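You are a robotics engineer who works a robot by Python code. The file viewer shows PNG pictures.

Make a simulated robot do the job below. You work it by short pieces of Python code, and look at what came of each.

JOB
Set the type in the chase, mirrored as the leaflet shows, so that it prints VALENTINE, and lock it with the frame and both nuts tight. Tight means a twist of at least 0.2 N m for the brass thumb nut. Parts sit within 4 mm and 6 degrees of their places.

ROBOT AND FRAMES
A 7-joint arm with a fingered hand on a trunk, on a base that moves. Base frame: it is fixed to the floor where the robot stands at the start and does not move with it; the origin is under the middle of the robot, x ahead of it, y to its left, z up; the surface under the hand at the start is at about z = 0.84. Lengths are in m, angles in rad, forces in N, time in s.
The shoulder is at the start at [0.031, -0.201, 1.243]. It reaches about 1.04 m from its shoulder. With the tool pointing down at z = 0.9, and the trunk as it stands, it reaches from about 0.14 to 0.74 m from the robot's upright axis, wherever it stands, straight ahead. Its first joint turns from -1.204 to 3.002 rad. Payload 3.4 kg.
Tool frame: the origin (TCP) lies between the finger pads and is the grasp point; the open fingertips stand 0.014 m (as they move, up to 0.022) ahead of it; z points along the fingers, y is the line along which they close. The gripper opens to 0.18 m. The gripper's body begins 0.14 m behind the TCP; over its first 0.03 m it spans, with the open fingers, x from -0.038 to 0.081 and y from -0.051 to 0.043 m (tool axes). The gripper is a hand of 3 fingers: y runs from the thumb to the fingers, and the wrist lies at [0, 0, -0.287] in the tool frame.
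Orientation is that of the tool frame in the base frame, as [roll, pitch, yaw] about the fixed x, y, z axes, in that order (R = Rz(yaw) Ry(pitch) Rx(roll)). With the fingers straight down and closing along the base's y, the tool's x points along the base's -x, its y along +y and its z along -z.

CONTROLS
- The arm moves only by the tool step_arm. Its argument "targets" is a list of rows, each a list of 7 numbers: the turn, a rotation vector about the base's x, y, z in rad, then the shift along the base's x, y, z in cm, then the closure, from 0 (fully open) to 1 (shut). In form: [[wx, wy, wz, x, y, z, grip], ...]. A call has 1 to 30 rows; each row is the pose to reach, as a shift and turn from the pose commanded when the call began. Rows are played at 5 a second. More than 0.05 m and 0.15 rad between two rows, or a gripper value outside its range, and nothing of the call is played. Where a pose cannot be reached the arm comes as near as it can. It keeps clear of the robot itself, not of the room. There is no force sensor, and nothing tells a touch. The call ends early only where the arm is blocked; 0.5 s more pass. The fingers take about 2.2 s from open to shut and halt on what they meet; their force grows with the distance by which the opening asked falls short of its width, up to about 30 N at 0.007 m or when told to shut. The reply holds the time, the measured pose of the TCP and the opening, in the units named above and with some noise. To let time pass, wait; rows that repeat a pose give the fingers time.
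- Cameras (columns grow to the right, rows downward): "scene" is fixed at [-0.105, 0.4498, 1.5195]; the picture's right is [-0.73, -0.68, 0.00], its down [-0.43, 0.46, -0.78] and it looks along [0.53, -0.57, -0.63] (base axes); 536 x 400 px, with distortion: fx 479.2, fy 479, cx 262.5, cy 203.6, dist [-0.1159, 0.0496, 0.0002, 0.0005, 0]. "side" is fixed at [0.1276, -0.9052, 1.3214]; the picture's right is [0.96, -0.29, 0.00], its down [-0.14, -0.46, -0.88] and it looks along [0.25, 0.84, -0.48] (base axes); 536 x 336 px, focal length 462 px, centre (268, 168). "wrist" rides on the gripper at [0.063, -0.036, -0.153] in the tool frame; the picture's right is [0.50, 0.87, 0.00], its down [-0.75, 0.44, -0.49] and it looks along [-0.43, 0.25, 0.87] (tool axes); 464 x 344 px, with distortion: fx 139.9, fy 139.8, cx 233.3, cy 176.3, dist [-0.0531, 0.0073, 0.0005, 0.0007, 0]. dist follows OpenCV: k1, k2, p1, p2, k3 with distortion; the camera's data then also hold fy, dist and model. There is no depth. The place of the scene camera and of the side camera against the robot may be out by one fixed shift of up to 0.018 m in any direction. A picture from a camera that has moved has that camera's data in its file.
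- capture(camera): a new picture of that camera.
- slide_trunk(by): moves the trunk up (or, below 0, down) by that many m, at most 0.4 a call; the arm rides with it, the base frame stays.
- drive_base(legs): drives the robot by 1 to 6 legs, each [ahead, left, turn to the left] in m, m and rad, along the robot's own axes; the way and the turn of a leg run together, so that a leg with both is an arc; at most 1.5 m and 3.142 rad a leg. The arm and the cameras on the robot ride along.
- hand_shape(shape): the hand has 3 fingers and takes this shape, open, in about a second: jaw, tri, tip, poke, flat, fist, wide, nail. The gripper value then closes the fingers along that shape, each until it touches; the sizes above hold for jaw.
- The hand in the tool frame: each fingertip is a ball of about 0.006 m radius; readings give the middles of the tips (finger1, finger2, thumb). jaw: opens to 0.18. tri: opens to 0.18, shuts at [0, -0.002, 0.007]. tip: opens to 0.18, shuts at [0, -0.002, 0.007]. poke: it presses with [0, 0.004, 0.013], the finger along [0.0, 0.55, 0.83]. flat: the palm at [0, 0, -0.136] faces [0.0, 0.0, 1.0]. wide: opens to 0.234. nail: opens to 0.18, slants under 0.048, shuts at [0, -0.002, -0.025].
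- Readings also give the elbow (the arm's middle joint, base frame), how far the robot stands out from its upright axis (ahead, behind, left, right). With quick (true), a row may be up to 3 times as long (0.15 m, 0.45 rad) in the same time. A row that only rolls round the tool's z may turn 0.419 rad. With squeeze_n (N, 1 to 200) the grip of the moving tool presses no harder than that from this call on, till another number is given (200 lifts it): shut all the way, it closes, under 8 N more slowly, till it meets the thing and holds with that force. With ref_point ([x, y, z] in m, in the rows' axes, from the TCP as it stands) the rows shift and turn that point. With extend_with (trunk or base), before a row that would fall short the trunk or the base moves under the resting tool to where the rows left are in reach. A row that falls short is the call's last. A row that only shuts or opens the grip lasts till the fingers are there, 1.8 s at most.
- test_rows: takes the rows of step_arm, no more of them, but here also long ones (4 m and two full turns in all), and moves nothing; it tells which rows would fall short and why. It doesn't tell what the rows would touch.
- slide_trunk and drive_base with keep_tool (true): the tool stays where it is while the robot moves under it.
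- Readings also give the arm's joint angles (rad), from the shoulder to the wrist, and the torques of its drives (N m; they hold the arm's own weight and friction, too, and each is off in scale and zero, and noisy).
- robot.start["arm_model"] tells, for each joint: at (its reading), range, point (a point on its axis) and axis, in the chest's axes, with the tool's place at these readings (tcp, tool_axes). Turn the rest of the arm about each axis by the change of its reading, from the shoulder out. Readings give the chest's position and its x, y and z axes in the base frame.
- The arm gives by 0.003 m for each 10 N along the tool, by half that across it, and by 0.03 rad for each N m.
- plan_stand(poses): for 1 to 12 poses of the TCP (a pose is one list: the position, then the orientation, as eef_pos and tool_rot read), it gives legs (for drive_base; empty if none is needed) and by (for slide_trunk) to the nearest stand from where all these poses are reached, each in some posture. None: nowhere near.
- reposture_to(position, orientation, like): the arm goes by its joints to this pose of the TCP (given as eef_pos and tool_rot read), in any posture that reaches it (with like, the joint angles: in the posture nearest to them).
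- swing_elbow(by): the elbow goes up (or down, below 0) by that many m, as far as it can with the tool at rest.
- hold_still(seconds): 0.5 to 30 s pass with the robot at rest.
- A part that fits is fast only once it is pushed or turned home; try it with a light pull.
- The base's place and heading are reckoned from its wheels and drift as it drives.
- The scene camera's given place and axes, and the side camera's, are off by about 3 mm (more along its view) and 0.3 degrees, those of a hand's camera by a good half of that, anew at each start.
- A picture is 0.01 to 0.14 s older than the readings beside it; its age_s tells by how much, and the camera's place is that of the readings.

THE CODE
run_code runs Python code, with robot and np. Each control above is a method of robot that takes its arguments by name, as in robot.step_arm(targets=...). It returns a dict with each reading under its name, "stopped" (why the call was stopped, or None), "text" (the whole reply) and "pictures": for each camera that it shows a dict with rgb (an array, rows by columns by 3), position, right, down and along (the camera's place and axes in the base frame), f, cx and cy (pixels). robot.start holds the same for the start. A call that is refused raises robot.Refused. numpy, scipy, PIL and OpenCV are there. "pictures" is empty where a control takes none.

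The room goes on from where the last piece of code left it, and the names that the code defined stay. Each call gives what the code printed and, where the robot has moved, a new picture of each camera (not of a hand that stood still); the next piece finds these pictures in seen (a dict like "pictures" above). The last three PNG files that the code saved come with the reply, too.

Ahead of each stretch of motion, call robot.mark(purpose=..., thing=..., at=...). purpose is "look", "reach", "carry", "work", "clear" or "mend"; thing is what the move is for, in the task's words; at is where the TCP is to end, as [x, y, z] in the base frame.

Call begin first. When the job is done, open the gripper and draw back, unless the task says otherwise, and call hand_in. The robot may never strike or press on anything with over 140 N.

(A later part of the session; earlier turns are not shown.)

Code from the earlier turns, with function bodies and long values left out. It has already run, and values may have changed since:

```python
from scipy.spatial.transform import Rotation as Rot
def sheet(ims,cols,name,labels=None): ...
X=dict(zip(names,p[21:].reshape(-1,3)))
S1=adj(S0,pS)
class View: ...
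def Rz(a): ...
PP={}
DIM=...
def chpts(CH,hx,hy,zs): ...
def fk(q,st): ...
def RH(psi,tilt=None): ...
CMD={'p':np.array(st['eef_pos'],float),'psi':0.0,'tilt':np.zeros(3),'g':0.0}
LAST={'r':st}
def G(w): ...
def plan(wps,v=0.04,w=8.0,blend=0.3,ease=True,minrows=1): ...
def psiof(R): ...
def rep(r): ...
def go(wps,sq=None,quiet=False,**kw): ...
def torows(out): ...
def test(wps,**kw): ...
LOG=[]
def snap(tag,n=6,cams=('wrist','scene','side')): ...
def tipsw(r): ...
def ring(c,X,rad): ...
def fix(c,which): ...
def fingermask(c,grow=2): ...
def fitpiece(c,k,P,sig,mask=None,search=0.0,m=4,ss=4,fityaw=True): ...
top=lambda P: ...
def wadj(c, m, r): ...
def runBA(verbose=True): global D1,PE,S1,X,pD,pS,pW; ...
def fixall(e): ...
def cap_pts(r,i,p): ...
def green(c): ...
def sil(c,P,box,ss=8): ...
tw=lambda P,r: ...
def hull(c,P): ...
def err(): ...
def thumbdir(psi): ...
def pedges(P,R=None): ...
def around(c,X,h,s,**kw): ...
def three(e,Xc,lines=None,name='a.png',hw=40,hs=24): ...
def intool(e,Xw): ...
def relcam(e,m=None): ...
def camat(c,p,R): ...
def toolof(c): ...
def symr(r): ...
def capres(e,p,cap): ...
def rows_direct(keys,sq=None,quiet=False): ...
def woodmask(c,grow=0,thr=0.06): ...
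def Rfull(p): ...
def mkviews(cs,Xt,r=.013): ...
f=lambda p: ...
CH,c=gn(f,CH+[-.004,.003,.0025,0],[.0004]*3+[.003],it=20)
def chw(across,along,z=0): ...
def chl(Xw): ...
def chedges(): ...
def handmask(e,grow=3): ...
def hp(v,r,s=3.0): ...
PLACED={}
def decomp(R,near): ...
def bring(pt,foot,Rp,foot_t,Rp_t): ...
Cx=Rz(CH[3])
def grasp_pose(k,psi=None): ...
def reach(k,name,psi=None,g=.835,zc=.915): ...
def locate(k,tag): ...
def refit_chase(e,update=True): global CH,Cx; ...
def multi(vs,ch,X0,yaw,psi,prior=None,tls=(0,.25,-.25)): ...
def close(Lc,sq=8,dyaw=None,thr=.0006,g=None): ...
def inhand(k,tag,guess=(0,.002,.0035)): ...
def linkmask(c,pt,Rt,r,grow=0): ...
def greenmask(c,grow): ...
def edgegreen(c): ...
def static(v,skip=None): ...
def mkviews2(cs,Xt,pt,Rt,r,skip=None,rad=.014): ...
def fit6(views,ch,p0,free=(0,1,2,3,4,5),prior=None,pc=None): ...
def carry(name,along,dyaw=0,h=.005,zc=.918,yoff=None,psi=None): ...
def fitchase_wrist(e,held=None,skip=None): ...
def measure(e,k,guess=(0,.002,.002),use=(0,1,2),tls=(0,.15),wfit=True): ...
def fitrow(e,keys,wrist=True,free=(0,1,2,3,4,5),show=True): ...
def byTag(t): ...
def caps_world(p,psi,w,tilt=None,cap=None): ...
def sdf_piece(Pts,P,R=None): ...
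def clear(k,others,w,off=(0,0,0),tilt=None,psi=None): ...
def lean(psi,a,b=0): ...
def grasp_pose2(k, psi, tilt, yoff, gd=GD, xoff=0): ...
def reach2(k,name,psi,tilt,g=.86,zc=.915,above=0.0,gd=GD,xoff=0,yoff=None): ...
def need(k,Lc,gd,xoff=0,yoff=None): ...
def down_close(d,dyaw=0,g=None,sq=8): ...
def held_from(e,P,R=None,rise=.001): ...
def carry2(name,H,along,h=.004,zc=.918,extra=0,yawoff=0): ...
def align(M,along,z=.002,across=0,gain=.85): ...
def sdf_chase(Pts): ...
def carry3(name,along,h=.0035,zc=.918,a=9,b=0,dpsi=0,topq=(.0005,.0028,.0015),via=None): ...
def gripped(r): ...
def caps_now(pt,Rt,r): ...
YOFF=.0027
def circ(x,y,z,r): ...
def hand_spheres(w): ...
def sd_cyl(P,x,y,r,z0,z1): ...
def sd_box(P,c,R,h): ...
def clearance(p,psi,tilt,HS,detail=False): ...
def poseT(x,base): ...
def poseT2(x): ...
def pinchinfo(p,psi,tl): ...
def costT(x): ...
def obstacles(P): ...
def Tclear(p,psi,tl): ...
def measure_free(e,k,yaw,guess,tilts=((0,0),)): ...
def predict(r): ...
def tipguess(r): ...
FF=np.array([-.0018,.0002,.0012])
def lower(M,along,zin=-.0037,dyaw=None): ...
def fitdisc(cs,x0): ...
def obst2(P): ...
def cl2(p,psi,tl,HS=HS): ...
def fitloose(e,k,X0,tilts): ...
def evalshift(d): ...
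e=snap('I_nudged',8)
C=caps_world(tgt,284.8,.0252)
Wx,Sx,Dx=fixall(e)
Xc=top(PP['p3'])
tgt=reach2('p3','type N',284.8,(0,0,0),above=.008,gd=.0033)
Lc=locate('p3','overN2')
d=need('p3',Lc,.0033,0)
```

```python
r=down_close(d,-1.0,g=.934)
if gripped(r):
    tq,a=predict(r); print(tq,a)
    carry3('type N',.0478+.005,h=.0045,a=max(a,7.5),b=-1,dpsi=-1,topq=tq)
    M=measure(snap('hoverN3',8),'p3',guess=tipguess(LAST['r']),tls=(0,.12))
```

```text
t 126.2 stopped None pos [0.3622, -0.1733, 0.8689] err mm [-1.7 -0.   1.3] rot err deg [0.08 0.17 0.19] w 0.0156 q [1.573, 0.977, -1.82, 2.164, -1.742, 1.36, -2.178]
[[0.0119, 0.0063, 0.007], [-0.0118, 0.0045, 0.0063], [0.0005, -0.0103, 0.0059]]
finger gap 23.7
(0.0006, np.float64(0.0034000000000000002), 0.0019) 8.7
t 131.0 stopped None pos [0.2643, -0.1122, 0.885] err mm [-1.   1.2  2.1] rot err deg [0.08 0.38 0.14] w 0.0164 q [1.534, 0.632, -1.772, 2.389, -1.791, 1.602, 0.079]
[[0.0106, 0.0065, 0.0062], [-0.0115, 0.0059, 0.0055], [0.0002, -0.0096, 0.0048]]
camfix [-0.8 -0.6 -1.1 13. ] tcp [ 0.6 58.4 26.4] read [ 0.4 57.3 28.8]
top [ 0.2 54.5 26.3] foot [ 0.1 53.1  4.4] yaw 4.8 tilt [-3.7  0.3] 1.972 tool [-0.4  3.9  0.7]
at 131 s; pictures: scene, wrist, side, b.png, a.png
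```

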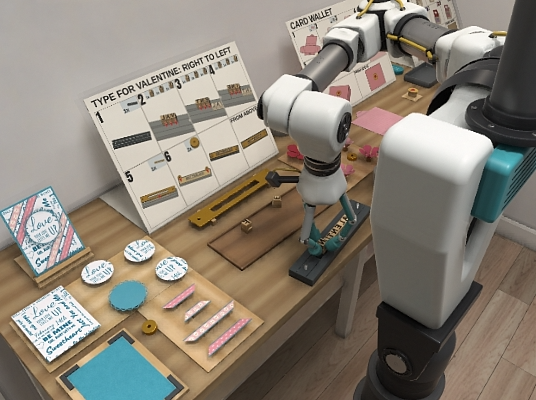

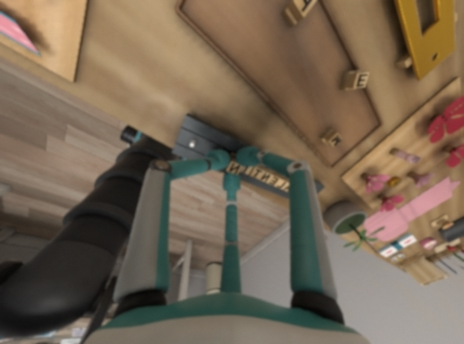

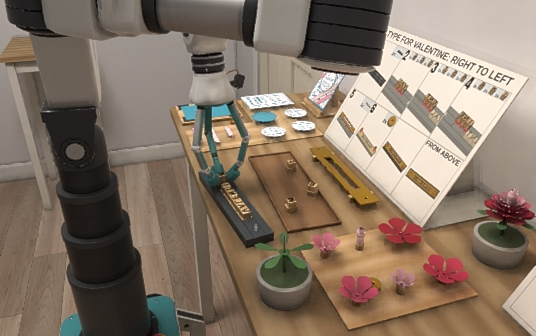

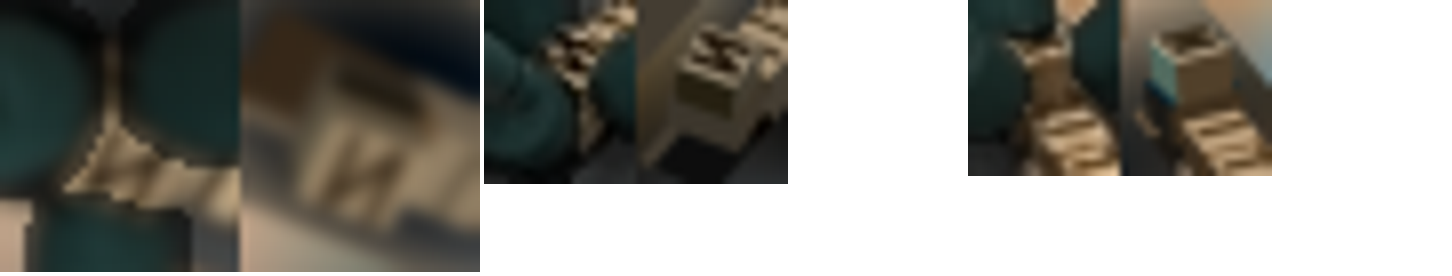

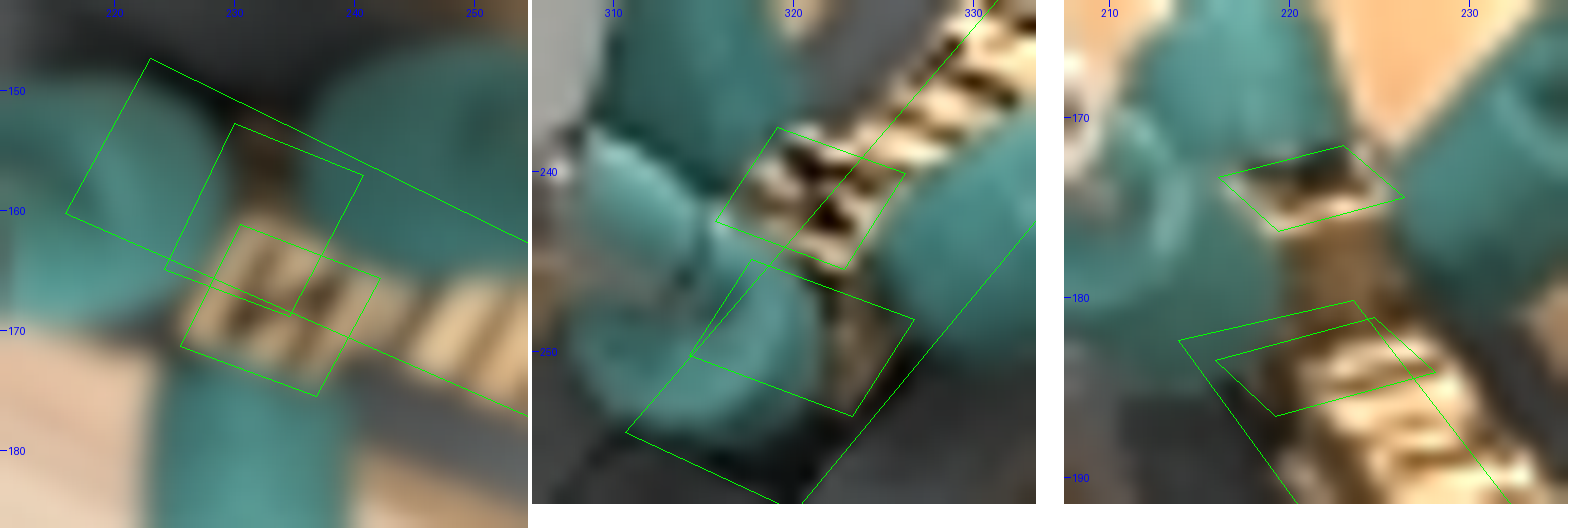

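```python
def sdf_chase2(Pts):
    q=(Pts-CH[:3])@Cx
    def box(c,h): d=np.abs(q-c)-h; return np.linalg.norm(np.maximum(d,0),axis=1)+np.minimum(d.max(1),0)
    s=[box([sg*.01825,0,-.0085],[.00775,.13,.0085]) for sg in(1,-1)]+[box([0,sg*.10132,-.0085],[.026,.02868,.0085]) for sg in(1,-1)]+[box([0,sg*.1106,.0057],[.002,.002,.0058]) for sg in(1,-1)]
    return np.min(s)
def simplace(M,r,along,zfoot,tilt_al=0,wopen=.0252):
    # hand pose that puts the piece at along with given tilt about the across axis (deg, + = top toward -along)
    Rp=Rot.from_rotvec(Cx@np.radians([tilt_al,0,0])).as_matrix()@Rz(CH[3]); dR=Rp@M['R'].T; ft=chw(0,along,zfoot)
    pt=ft+dR@(M['pt']-M['foot']); Rt=dR@M['Rt']
    C=caps_now(pt,Rt,r); rad=wopen/2+.006; Co=caps_now(pt,Rt,{'fingertips':[[rad*.866,rad*.5,.007],[-rad*.866,rad*.5,.007],[0,-rad,.007]]})
    f=lambda C:[round(float(sdf_chase2(c))*1e3,1) for c in C]+[round(min(sdf_piece(c,P) for P in PLACED.values() for c in C)*1e3,1)]
    print('along',along,'zfoot',zfoot,'tilt',tilt_al,'tcp',(chl(pt)*1e3).round(1),'shut',f(C),'open',f(Co))
for tl in(-3,0,3,5):
    for zf in(-.002,-.003): simplace(M,LAST['r'],.0485,zf,tl)
for tag in ['relE','relI','relT','relN','relL']:
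    e_=[x for x in LOG if x['tag']==tag][-1]; Wc,pc,v=fitchase_wrist(e_); pt,Rt=toolof(Wc); C=caps_now(pt,Rt,e_['r'])
    print(tag,(chl(pt)*1e3).round(1),(chl(e_['r']['eef_pos'])*1e3).round(1),[round(float(sdf_chase2(c))*1e3,1) for c in C])
```

```text
along 0.0485 zfoot -0.002 tilt -3 tcp [ 0.7 53.5 20.2] shut [4.0, 3.8, 2.4, np.float64(-1.1)] open [3.7, 2.6, -2.2, np.float64(2.7)]
along 0.0485 zfoot -0.003 tilt -3 tcp [ 0.7 53.5 19.2] shut [3.0, 2.8, 1.7, np.float64(-1.6)] open [2.7, 1.6, -3.2, np.float64(2.5)]
along 0.0485 zfoot -0.002 tilt 0 tcp [ 0.7 52.4 20.4] shut [3.6, 3.6, 3.6, np.float64(-1.5)] open [3.1, 2.3, -0.6, np.float64(2.6)]
along 0.0485 zfoot -0.003 tilt 0 tcp [ 0.7 52.4 19.4] shut [2.6, 2.6, 2.7, np.float64(-1.7)] open [2.1, 1.3, -1.6, np.float64(2.4)]
along 0.0485 zfoot -0.002 tilt 3 tcp [ 0.7 51.2 20.6] shut [3.1, 3.3, 4.7, np.float64(-1.7)] open [2.5, 1.8, 0.9, np.float64(2.4)]
along 0.0485 zfoot -0.003 tilt 3 tcp [ 0.7 51.2 19.6] shut [2.1, 2.3, 3.9, np.float64(-2.0)] open [1.5, 0.8, -0.1, np.float64(2.3)]
along 0.0485 zfoot -0.002 tilt 5 tcp [ 0.7 50.4 20.6] shut [2.8, 3.1, 5.4, np.float64(-1.7)] open [2.0, 1.5, 1.9, np.float64(2.4)]
along 0.0485 zfoot -0.003 tilt 5 tcp [ 0.7 50.4 19.6] shut [1.8, 2.1, 4.6, np.float64(-2.2)] open [1.0, 0.5, 0.9, np.float64(2.3)]
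relE [ -1.6 -14.5  18.9] [  0.3 -15.9  22.4] [3.7, 1.1, 2.3]
relI [ 0.7 35.  20.4] [ 1.5 33.1 22.4] [4.7, 3.1, 3.5]
relT [ 0.4 20.9 18.7] [ 0.2 20.9 20.2] [3.4, 2.1, -0.1]
relN [-0.1  6.7 17.9] [-0.3  5.4 19.7] [3.2, 2.1, -0.6]
relL [ -0.  -30.4  18.2] [ -0.3 -32.5  18.8] [-0.0, 2.5, 1.8]
at 131 s; pictures: none, as the robot has not moved
```

```python
for al in(.0505,.0515,.0525):
    simplace(M,LAST['r'],al,-.0025,2)
def align2(M,along,z,tilt_al=0,across=0,gain=.85):
    Rp=Rot.from_rotvec(Cx@np.radians([tilt_al,0,0])).as_matrix()@Rz(CH[3])
    dR=Rot.from_rotvec(Rot.from_matrix(Rp@M['R'].T).as_rotvec()*gain).as_matrix(); piv=M['p'][:3]
    k=bring(M['pt'],piv,np.eye(3),chw(across,along,z)+Rp@[0,0,DIM['H']],dR); r=go([{**k,'w':3.5,'v':.004}]); print(round(k['psi'],1),k['tilt'].round(1),r['fingertips']); return M['Rt'].T@(piv-M['pt'])
gs=align2(M,.0525,.0018,tilt_al=2)
M=measure(snap('hoverN4',8),'p3',guess=gs,tls=(0,))
```

```text
along 0.0505 zfoot -0.0025 tilt 2 tcp [ 0.7 53.6 20. ] shut [2.7, 2.9, 2.9, np.float64(-1.6)] open [2.2, 1.5, -0.1, np.float64(2.4)]
along 0.0515 zfoot -0.0025 tilt 2 tcp [ 0.7 54.6 20. ] shut [2.7, 2.9, 2.7, np.float64(-1.6)] open [2.2, 1.5, -0.1, np.float64(2.4)]
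along 0.0525 zfoot -0.0025 tilt 2 tcp [ 0.7 55.6 20. ] shut [2.7, 2.9, 2.5, np.float64(-1.6)] open [2.2, 1.5, -0.1, np.float64(2.4)]
t 132.4 stopped None pos [0.2655, -0.116, 0.8816] err mm [-0.3  0.1  0.9] rot err deg [-0.01 -0.1  -0.2 ] w 0.0153 q [1.518, 0.744, -1.754, 2.417, -1.81, 1.531, 0.068]
183.2 [-3.8 -1.3 -0. ] [[0.0109, 0.0073, 0.0069], [-0.0107, 0.0073, 0.0067], [0.0002, -0.0092, 0.0068]]
camfix [-0.5  0.4 -1.7  3.1] tcp [ 0.7 54.3 24.2] read [ 1.  53.4 25.4]
top [ 0.8 50.5 23.2] foot [ 0.6 51.6  1.2] yaw -2.9 tilt [2.8 0.4] 1.393 tool [0.3 3.7 1.3]
at 132 s; pictures: scene, wrist, side, b.png, a.png
```

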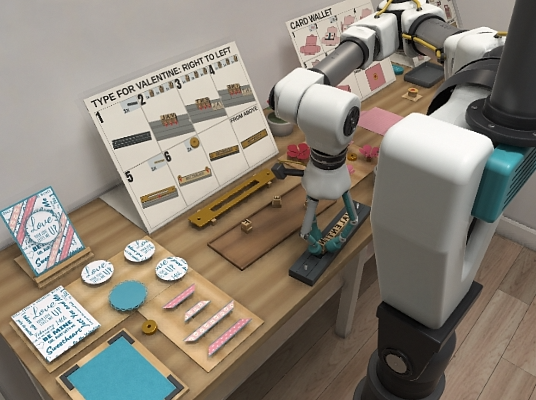

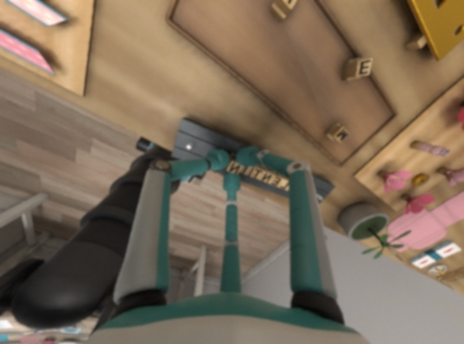

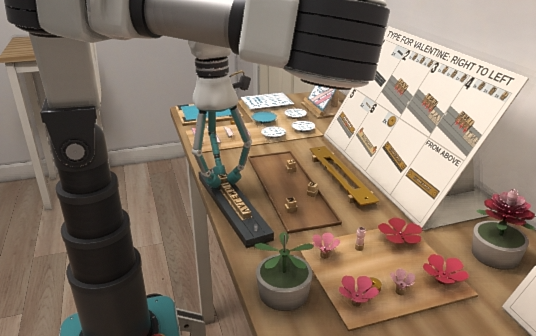

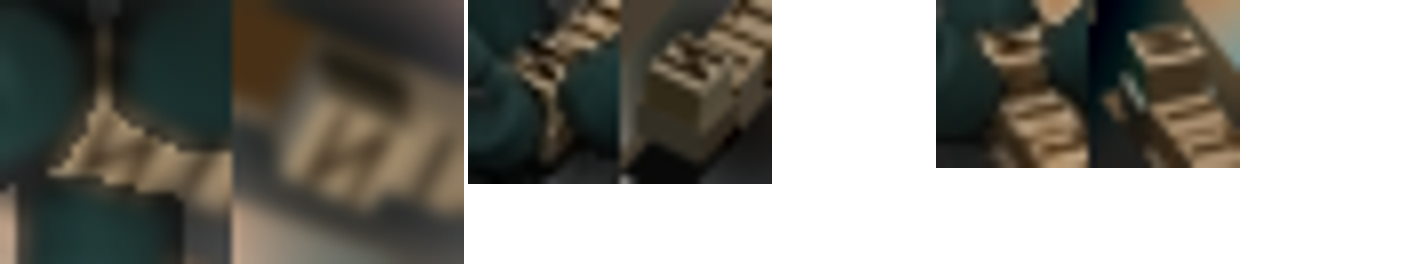

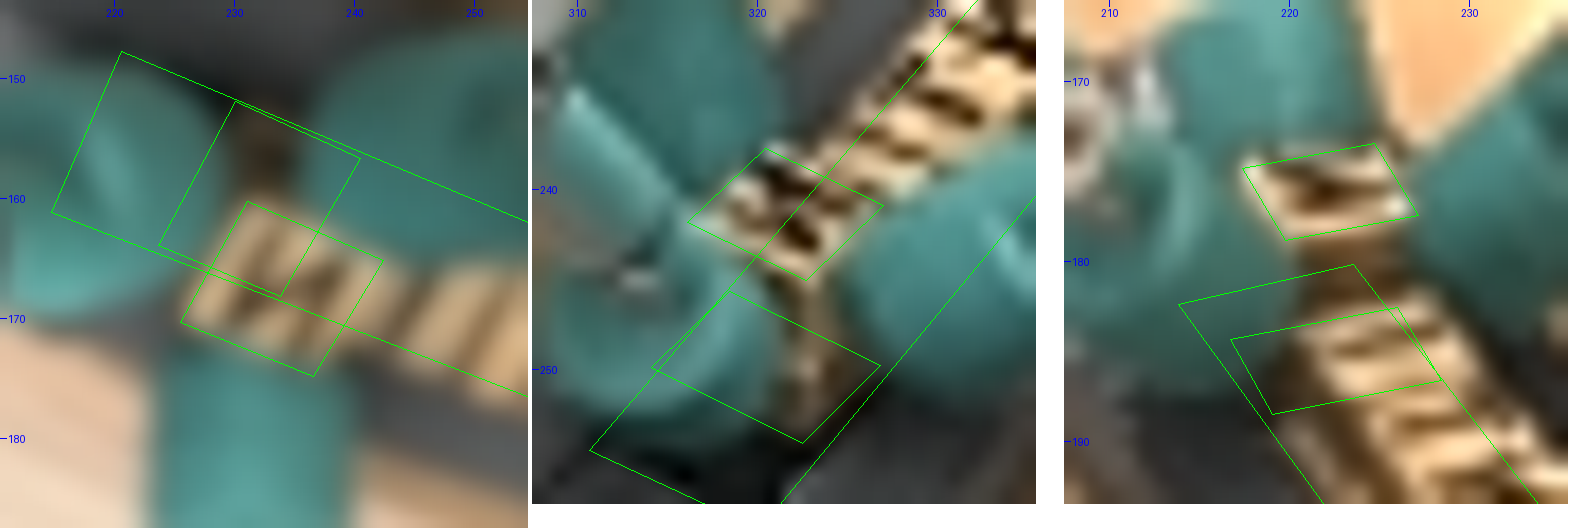

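```python
for al in(.052,.054,.056,.058,.060):
    for zf,tl in((-.001,0),(-.002,0),(-.003,0),(-.003,-2)): simplace(M,LAST['r'],al,zf,tl)
```

```text
along 0.052 zfoot -0.001 tilt 0 tcp [-0.2 55.8 21.9] shut [5.0, 4.2, 1.7, np.float64(-0.7)] open [5.2, 3.9, 0.1, np.float64(3.3)]
along 0.052 zfoot -0.002 tilt 0 tcp [-0.2 55.8 20.9] shut [4.0, 3.2, 0.7, np.float64(-1.1)] open [4.2, 2.9, -0.9, np.float64(2.8)]
along 0.052 zfoot -0.003 tilt 0 tcp [-0.2 55.8 19.9] shut [3.0, 2.2, 0.2, np.float64(-1.4)] open [3.2, 1.9, -1.9, np.float64(2.5)]
along 0.052 zfoot -0.003 tilt -2 tcp [-0.2 56.6 19.8] shut [3.2, 2.4, -0.5, np.float64(-1.2)] open [3.6, 2.2, -2.9, np.float64(2.6)]
along 0.054 zfoot -0.001 tilt 0 tcp [-0.2 57.8 21.9] shut [5.0, 4.2, 1.4, np.float64(-0.4)] open [5.2, 3.9, 0.1, np.float64(3.3)]
along 0.054 zfoot -0.002 tilt 0 tcp [-0.2 57.8 20.9] shut [4.0, 3.2, 0.4, np.float64(-0.4)] open [4.2, 2.9, -0.9, np.float64(2.8)]
along 0.054 zfoot -0.003 tilt 0 tcp [-0.2 57.8 19.9] shut [3.0, 2.2, -0.5, np.float64(-0.6)] open [3.2, 1.9, -1.9, np.float64(2.6)]
along 0.054 zfoot -0.003 tilt -2 tcp [-0.2 58.6 19.8] shut [3.2, 2.4, -1.1, np.float64(-0.4)] open [3.6, 2.2, -2.9, np.float64(2.9)]
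along 0.056 zfoot -0.001 tilt 0 tcp [-0.2 59.8 21.9] shut [5.0, 4.2, 1.4, np.float64(0.4)] open [5.2, 3.9, 0.1, np.float64(3.5)]
along 0.056 zfoot -0.002 tilt 0 tcp [-0.2 59.8 20.9] shut [4.0, 3.2, 0.4, np.float64(-0.0)] open [4.2, 2.9, -0.9, np.float64(3.2)]
along 0.056 zfoot -0.003 tilt 0 tcp [-0.2 59.8 19.9] shut [3.0, 2.2, -0.6, np.float64(-0.0)] open [3.2, 1.9, -1.9, np.float64(3.0)]
along 0.056 zfoot -0.003 tilt -2 tcp [-0.2 60.6 19.8] shut [3.2, 2.4, -1.3, np.float64(0.1)] open [3.6, 2.2, -2.9, np.float64(3.2)]
along 0.058 zfoot -0.001 tilt 0 tcp [-0.2 61.8 21.9] shut [5.0, 4.2, 1.4, np.float64(1.5)] open [5.2, 3.9, 0.1, np.float64(4.0)]
along 0.058 zfoot -0.002 tilt 0 tcp [-0.2 61.8 20.9] shut [4.0, 3.2, 0.4, np.float64(1.3)] open [4.2, 2.9, -0.9, np.float64(3.9)]
along 0.058 zfoot -0.003 tilt 0 tcp [-0.2 61.8 19.9] shut [3.0, 2.2, -0.6, np.float64(1.2)] open [3.2, 1.9, -1.9, np.float64(3.8)]
along 0.058 zfoot -0.003 tilt -2 tcp [-0.2 62.6 19.8] shut [3.2, 2.4, -1.3, np.float64(1.7)] open [3.6, 2.2, -2.9, np.float64(4.1)]
along 0.06 zfoot -0.001 tilt 0 tcp [-0.2 63.8 21.9] shut [5.0, 4.2, 1.4, np.float64(3.0)] open [5.2, 3.9, 0.1, np.float64(5.0)]
along 0.06 zfoot -0.002 tilt 0 tcp [-0.2 63.8 20.9] shut [4.0, 3.2, 0.4, np.float64(3.0)] open [4.2, 2.9, -0.9, np.float64(4.8)]
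along 0.06 zfoot -0.003 tilt 0 tcp [-0.2 63.8 19.9] shut [3.0, 2.2, -0.6, np.float64(3.0)] open [3.2, 1.9, -1.9, np.float64(4.7)]
along 0.06 zfoot -0.003 tilt -2 tcp [-0.2 64.6 19.8] shut [3.2, 2.4, -1.3, np.float64(3.4)] open [3.6, 2.2, -2.9, np.float64(5.0)]
at 132 s; pictures: none, as the robot has not moved
```

```python
p0=CMD['p'].copy(); gs=M['Rt'].T@(M['p'][:3]-M['pt'])
r=rows_direct([dict(p=p0+Cx@[-.0004,.0025,-.0002],psi=CMD['psi']+1.2),dict(p=p0+Cx@[-.0006,.0048,-.0008]),dict(p=p0+Cx@[-.0006,.0055,-.002]),dict(p=p0+Cx@[-.0006,.0055,-.0032]),dict(p=p0+Cx@[-.0006,.0055,-.004])]); print(r['fingertips'])
M=measure(snap('inN3',8),'p3',guess=gs,tls=(0,))
```

```text
t 133.8 stopped None pos [0.2622, -0.1104, 0.8778] err mm [-2.2  0.4  1.1] rot err deg [ 0.18 -0.11 -0.14] w 0.0152 q [1.508, 0.723, -1.758, 2.414, -1.822, 1.529, 0.07]
[[0.0119, 0.0058, 0.0072], [-0.011, 0.0072, 0.0061], [0.0002, -0.0092, 0.0068]]
camfix [-0.   0.6 -0.5  0.3] tcp [-1.2 60.  20.1] read [-1.5 59.4 21.6]
top [-0.4 56.  19.2] foot [-0.6 56.6 -2.8] yaw -0.3 tilt [1.7 0.5] 1.415 tool [1.  3.8 1.2]
at 134 s; pictures: scene, wrist, side, b.png, a.png
```

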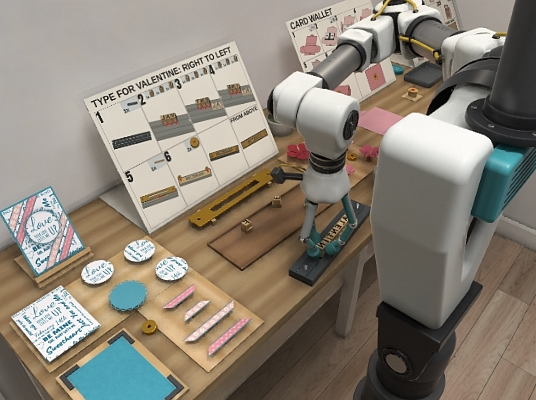

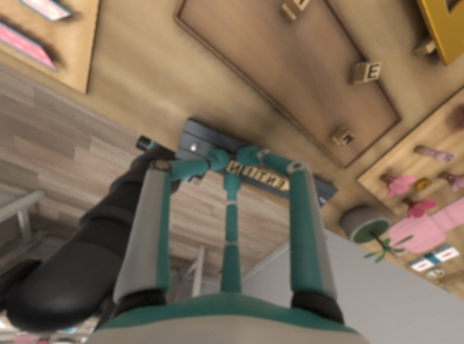

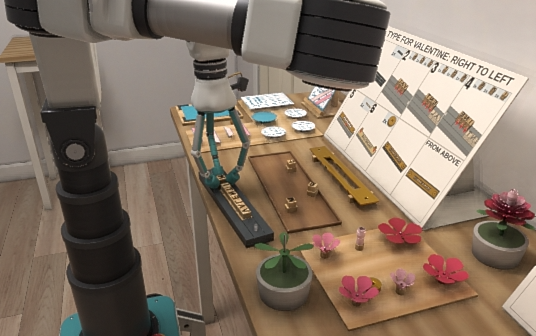

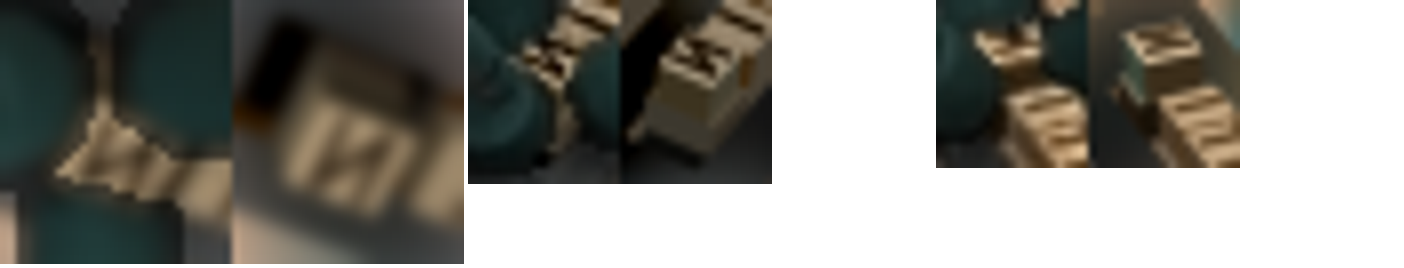

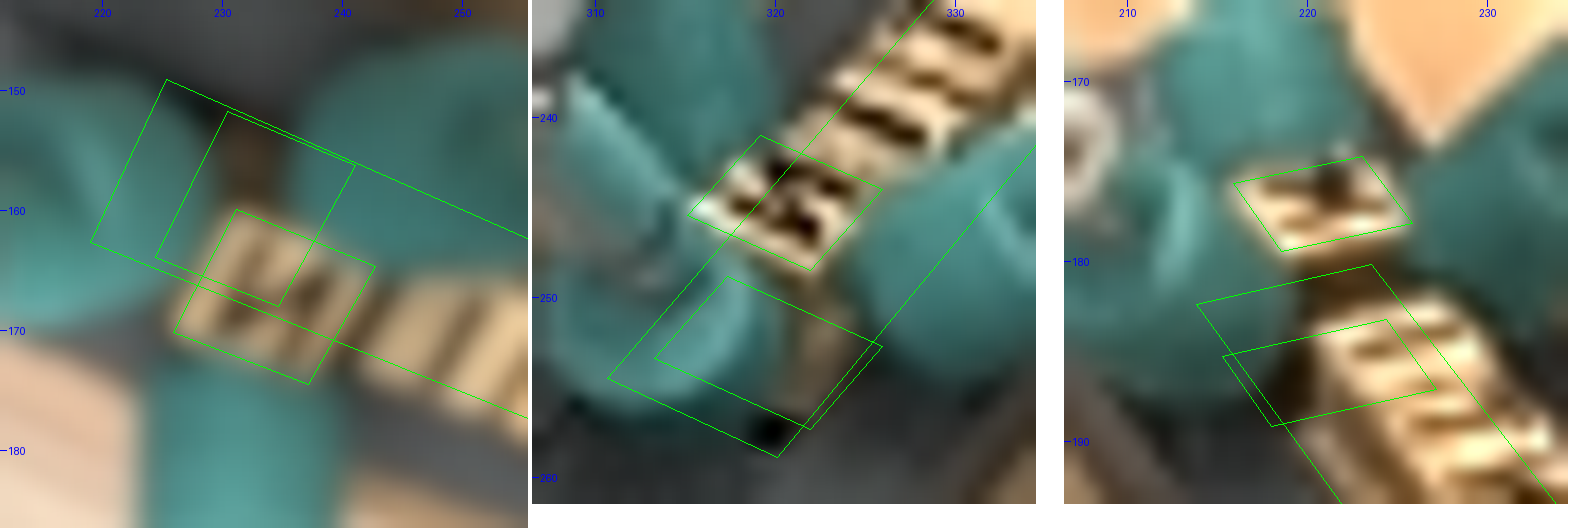

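```python
robot.mark(purpose='clear',thing='type N',at=M['pt'].tolist())
r=rows_direct([dict(g=.86,p=CMD['p']+Cx@[.0006,0,0])]); print(r['fingertips'])
e=snap('relN3',8)
PLACED['p3']=np.r_[chw(0,.0565,-.0096),CH[3]]
fitrow(e,['p3'])
Wc,pc,v=fitchase_wrist(e); pt,Rt=toolof(Wc); print('tcp',(chl(pt)*1e3).round(1))
```

```text
t 135.4 stopped None pos [0.2639, -0.1096, 0.8786] err mm [-1.1  1.1  1.9] rot err deg [ 0.12  0.   -0.25] w 0.0267 q [1.508, 0.721, -1.758, 2.41, -1.82, 1.529, 0.068]
[[0.0163, 0.0092, 0.0074], [-0.016, 0.0092, 0.0067], [-0.0005, -0.0187, 0.0067]]
p3 top [-0.1 54.5 12.5] foot [ 0.1 53.8 -9.5] yaw -0.0 tilt [-1.9 -0.5] 2.65
tcp [-0.4 60.7 20.7]
at 135 s; pictures: scene, wrist, side, a.png
```

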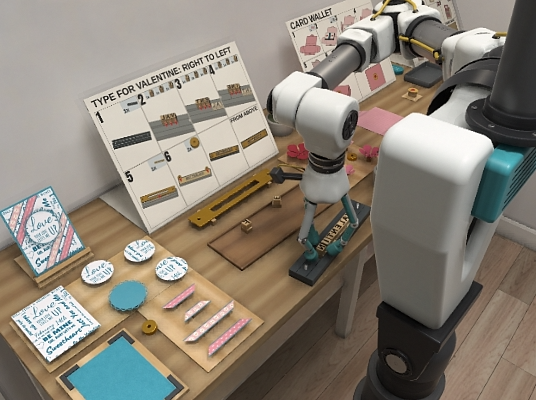

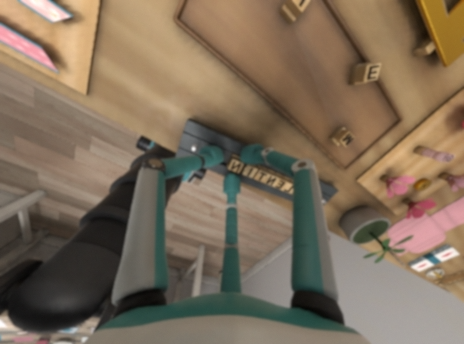

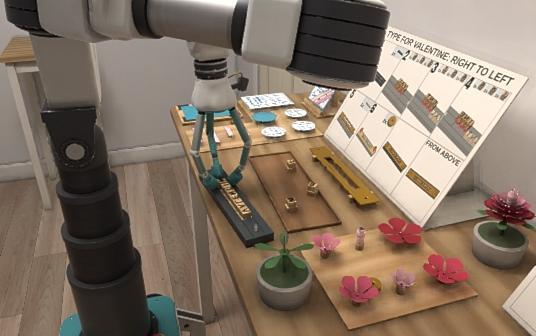

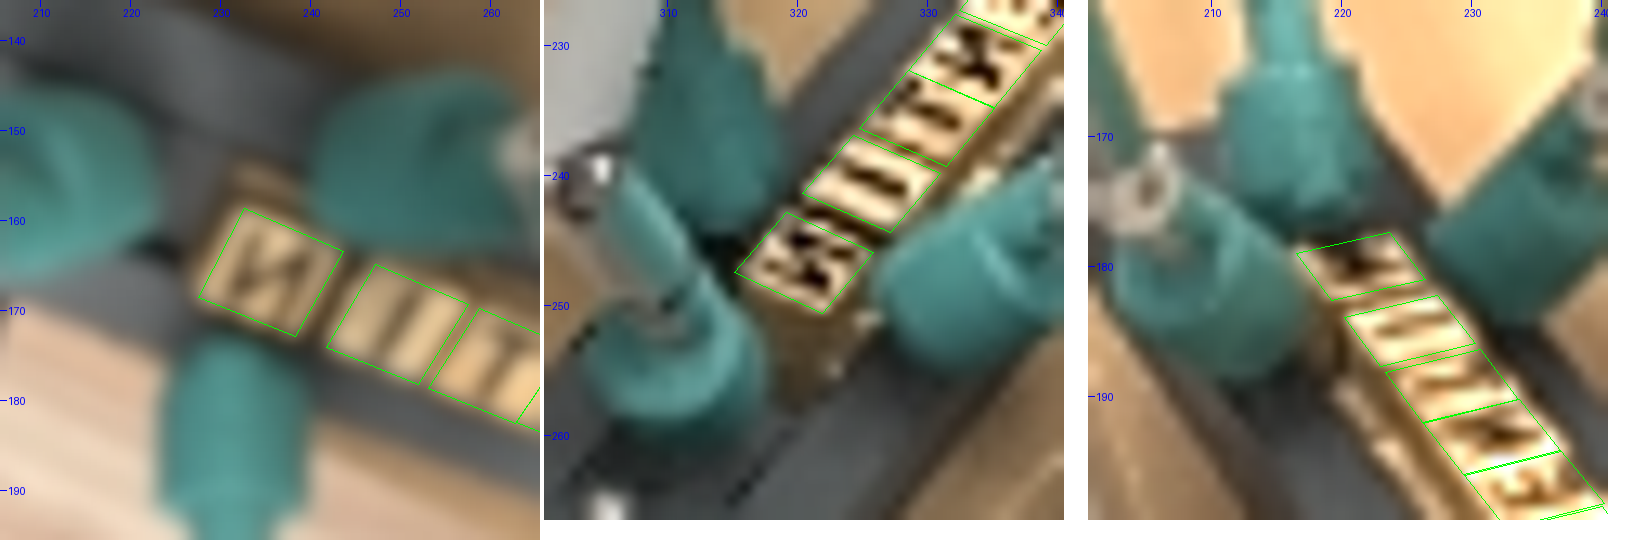

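```python
C0=caps_now(pt,Rt,e['r']); Pn=np.r_[chw(0,.0475,-.0096),CH[3]]
for s in (-.017,-.018,-.019,-.020,-.021):
    C=[c+Cx@[0,s,0] for c in C0]; c=C[2]; 
    print(s,round(sdf_piece(c,Pn)*1e3,2),[round(float(sdf_chase2(c))*1e3,1) for c in C],[round(min(sdf_piece(c,P) for P in PLACED.values())*1e3,1) for c in C[:2]], (chl(c[(c@Cx)[:,1].argmin()])*1e3).round(1))
```

```text
-0.017 1.84 [2.7, 2.6, 1.7] [np.float64(1.9), np.float64(4.0)] [ 1.9 57.  13.4]
-0.018 0.85 [2.7, 2.6, 2.4] [np.float64(1.9), np.float64(4.0)] [ 1.9 56.  13.4]
-0.019 -0.15 [2.7, 2.6, 3.2] [np.float64(1.9), np.float64(4.0)] [ 1.9 55.  13.4]
-0.02 -0.61 [2.7, 2.6, 3.7] [np.float64(1.9), np.float64(4.0)] [ 1.9 54.  13.4]
-0.021 -1.33 [2.7, 2.6, 3.8] [np.float64(1.9), np.float64(4.0)] [ 1.9 53.  13.4]
at 135 s; pictures: none, as the robot has not moved
```

```python
p0=CMD['p'].copy(); robot.mark(purpose='work',thing='row of type',at=(pt+Cx@[0,-.020,-.0018]).tolist())
r=go([dict(p=p0+Cx@[.0003,-.011,0],psi=188.3,v=.006),dict(p=p0+Cx@[.0003,-.0175,-.0018],v=.003),dict(p=p0+Cx@[.0003,-.020,-.0018],v=.002)]); print(r['fingertips'])
e=snap('pushed',8)
PLACED['p3']=np.r_[chw(0,.0478,-.0096),CH[3]]; PLACED['I']=np.r_[chw(0,.0318,-.0096),CH[3]]
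keep={k:v.copy() for k,v in PLACED.items()}
fitrow(e,['V','I','p3'])
Wc,pc,v=fitchase_wrist(e); pt,Rt=toolof(Wc); print('tcp',(chl(pt)*1e3).round(1))
```

```text
t 137.0 stopped None pos [0.2663, -0.1304, 0.8776] err mm [-1.9  0.   2.7] rot err deg [ 0.14  0.21 -0.19] w 0.0273 q [1.518, 0.798, -1.772, 2.423, -1.824, 1.515, -0.065]
[[0.0163, 0.0092, 0.0074], [-0.016, 0.0092, 0.0067], [0.0001, -0.02, 0.0063]]
V top [  0.5 -64.5  12.2] foot [  1.2 -63.6  -9.8] yaw 0.6 tilt [ 2.4 -2. ] 3.19
I top [ 0.3 31.3 12.4] foot [ 0.6 33.9 -9.5] yaw 0.9 tilt [ 6.7 -0.7] 3.86
p3 top [-0.1 47.3 12.5] foot [ 0.1 47.7 -9.5] yaw 1.3 tilt [ 1.2 -0.6] 2.21
tcp [-0.5 40.9 19.2]
at 137 s; pictures: scene, wrist, side, a.png
```

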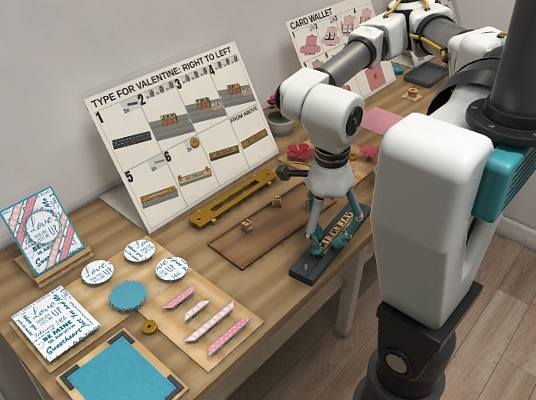

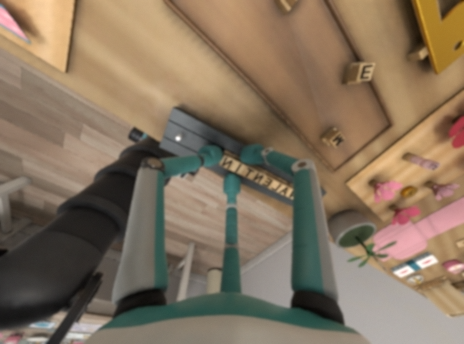

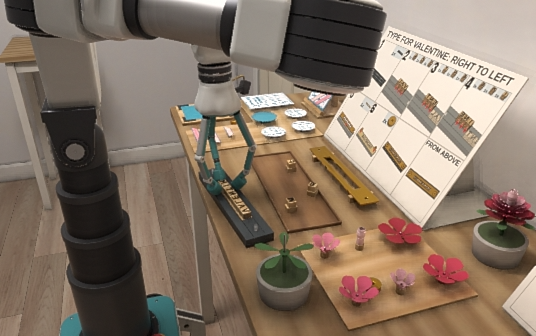

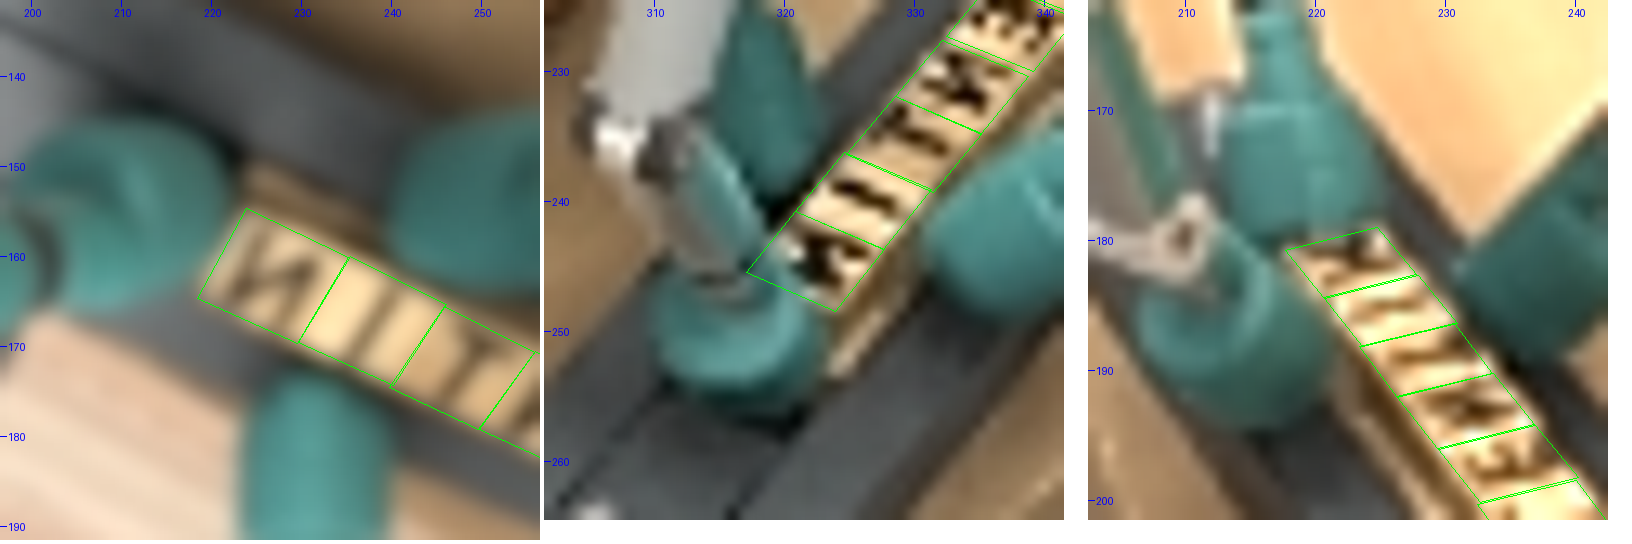

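```python
PLACED.update(keep); PLACED['p3']=np.r_[chw(0,.0474,-.0096),CH[3]]; PLACED['I']=np.r_[chw(0,.0314,-.0096),CH[3]]; PLACED['p5']=np.r_[chw(0,.0154,-.0096),CH[3]]
k='p2'; psi=45.3; tgt=grasp_pose2(k,psi,(0,0,0),YOFF,.0027); c=tgt-FF+[0,0,.008]; p0=CMD['p'].copy(); u=c-p0; u[2]=0; u/=np.linalg.norm(u)
wps=[dict(p=p0+Cx@[0,.003,.001],v=.005),dict(p=p0+Cx@[0,.004,.024],v=.014),dict(p=np.r_[(p0+u*.025)[:2],.915],psi=175,v=.03,w=12),dict(p=np.r_[(c-u*.02)[:2],.912],psi=psi+3,tilt=np.zeros(3),v=.04,w=12),dict(p=c+[0,0,.014],psi=psi,v=.02),dict(p=c,v=.008)]
test(wps)
robot.mark(purpose='reach',thing='type E',at=tgt.tolist())
r=go(wps)
Lc=locate('p2','overE2'); d=need('p2',Lc,.0027,0)
```

```text
19 rows: every row is in reach
Traceback (most recent call last):
  File "code106", line 6, in <module>
    r=go(wps)
  File "code13", line 35, in go
    r=robot.step_arm(targets=torows(part),**({'squeeze_n':sq} if sq else {}))
Refused: row 4 steps farther than a row can; nothing moved
at 137 s; pictures: scene, wrist, side
```

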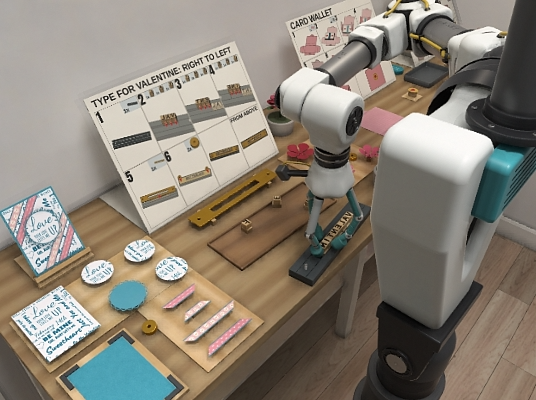

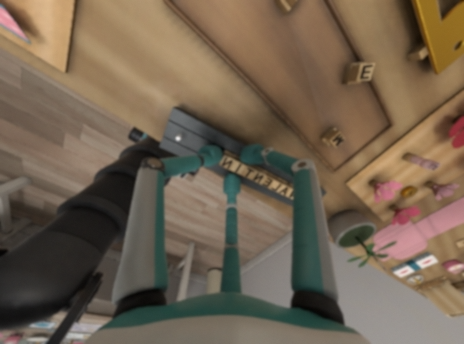

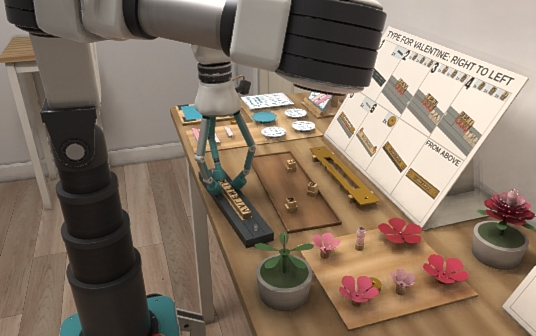

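```python
wps=[dict(p=p0+Cx@[0,.003,.001],v=.005),dict(p=p0+Cx@[0,.004,.024],v=.014),dict(p=np.r_[(p0+u*.025)[:2],.915],psi=175,v=.03),dict(p=np.r_[(c-u*.02)[:2],.912],psi=psi+6,tilt=np.zeros(3),v=.04),dict(p=c+[0,0,.014],psi=psi,v=.02),dict(p=c,v=.008)]
r=go(wps,w=8.3)
Lc=locate('p2','overE2'); d=need('p2',Lc,.0027,0)
```

```text
t 142.3 stopped None pos [0.4358, -0.1776, 0.8778] err mm [-1.5  1.4  2.8] rot err deg [-0.02 -0.19  0.23] w 0.0261 q [1.482, 0.932, -1.637, 1.958, -1.71, 1.45, 1.813]
in tool [ 1.8  1.7 12.8] yaw off -3.6 (earlier estimate -0.2 ) vs map [-0.6  1.1] read z 13.9 2.78
need [-0.5 -2.  -9.1]
at 142 s; pictures: scene, wrist, side, a.png
```

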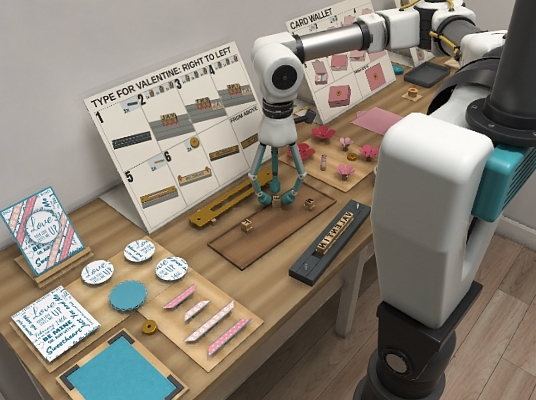

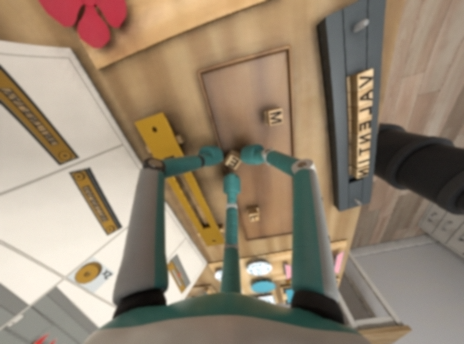

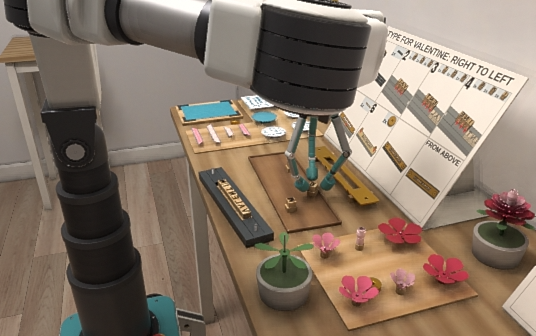

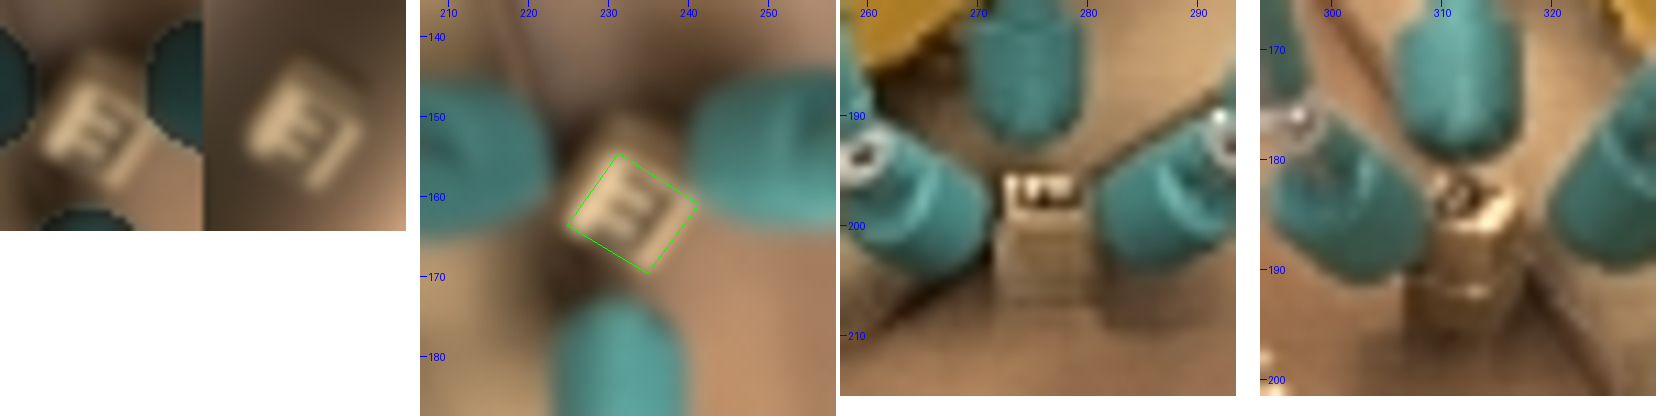

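```python
r=down_close(d,-1.8,g=.933)
if gripped(r):
    tq,a=predict(r); print(tq,a)
    carry3('type E',.0665,h=.006,a=max(a-2,4),b=-1,dpsi=-1,topq=(tq[0],tq[1],.0025))
    M=measure(snap('hoverE3',8),'p2',guess=tipguess(LAST['r'])+[0,0,.0006],tls=(0,.12))
```

```text
t 144.2 stopped None pos [0.4363, -0.1801, 0.8674] err mm [-0.5  0.9  1.5] rot err deg [-0.15 -0.14  0.02] w 0.0142 q [1.463, 0.939, -1.641, 1.953, -1.724, 1.435, 1.838]
[[0.0123, 0.0043, 0.0074], [-0.0131, 0.0064, 0.0076], [-0.0004, -0.0072, 0.0049]]
finger gap 25.4
(0.0006, np.float64(0.006500000000000001), 0.0019) 10.700000000000001
t 150.1 stopped None pos [0.2629, -0.096, 0.8856] err mm [-0.   0.7  1.1] rot err deg [ 0.1   0.27 -0.15] w 0.0143 q [1.534, 0.572, -1.773, 2.368, -1.782, 1.599, 0.119]
[[0.0123, 0.0043, 0.0074], [-0.0129, 0.0049, 0.0072], [0.0001, -0.006, 0.0057]]
camfix [0.3 0.7 0.1 0.7] tcp [ 0.8 74.4 27.8] read [ 1.3 73.5 29.4]
top [ 0.1 67.6 28.2] foot [ 0.3 68.9  6.3] yaw -4.0 tilt [ 3.6 -0.6] 2.412 tool [-0.6  6.8  0.5]
at 150 s; pictures: scene, wrist, side, b.png, a.png
```

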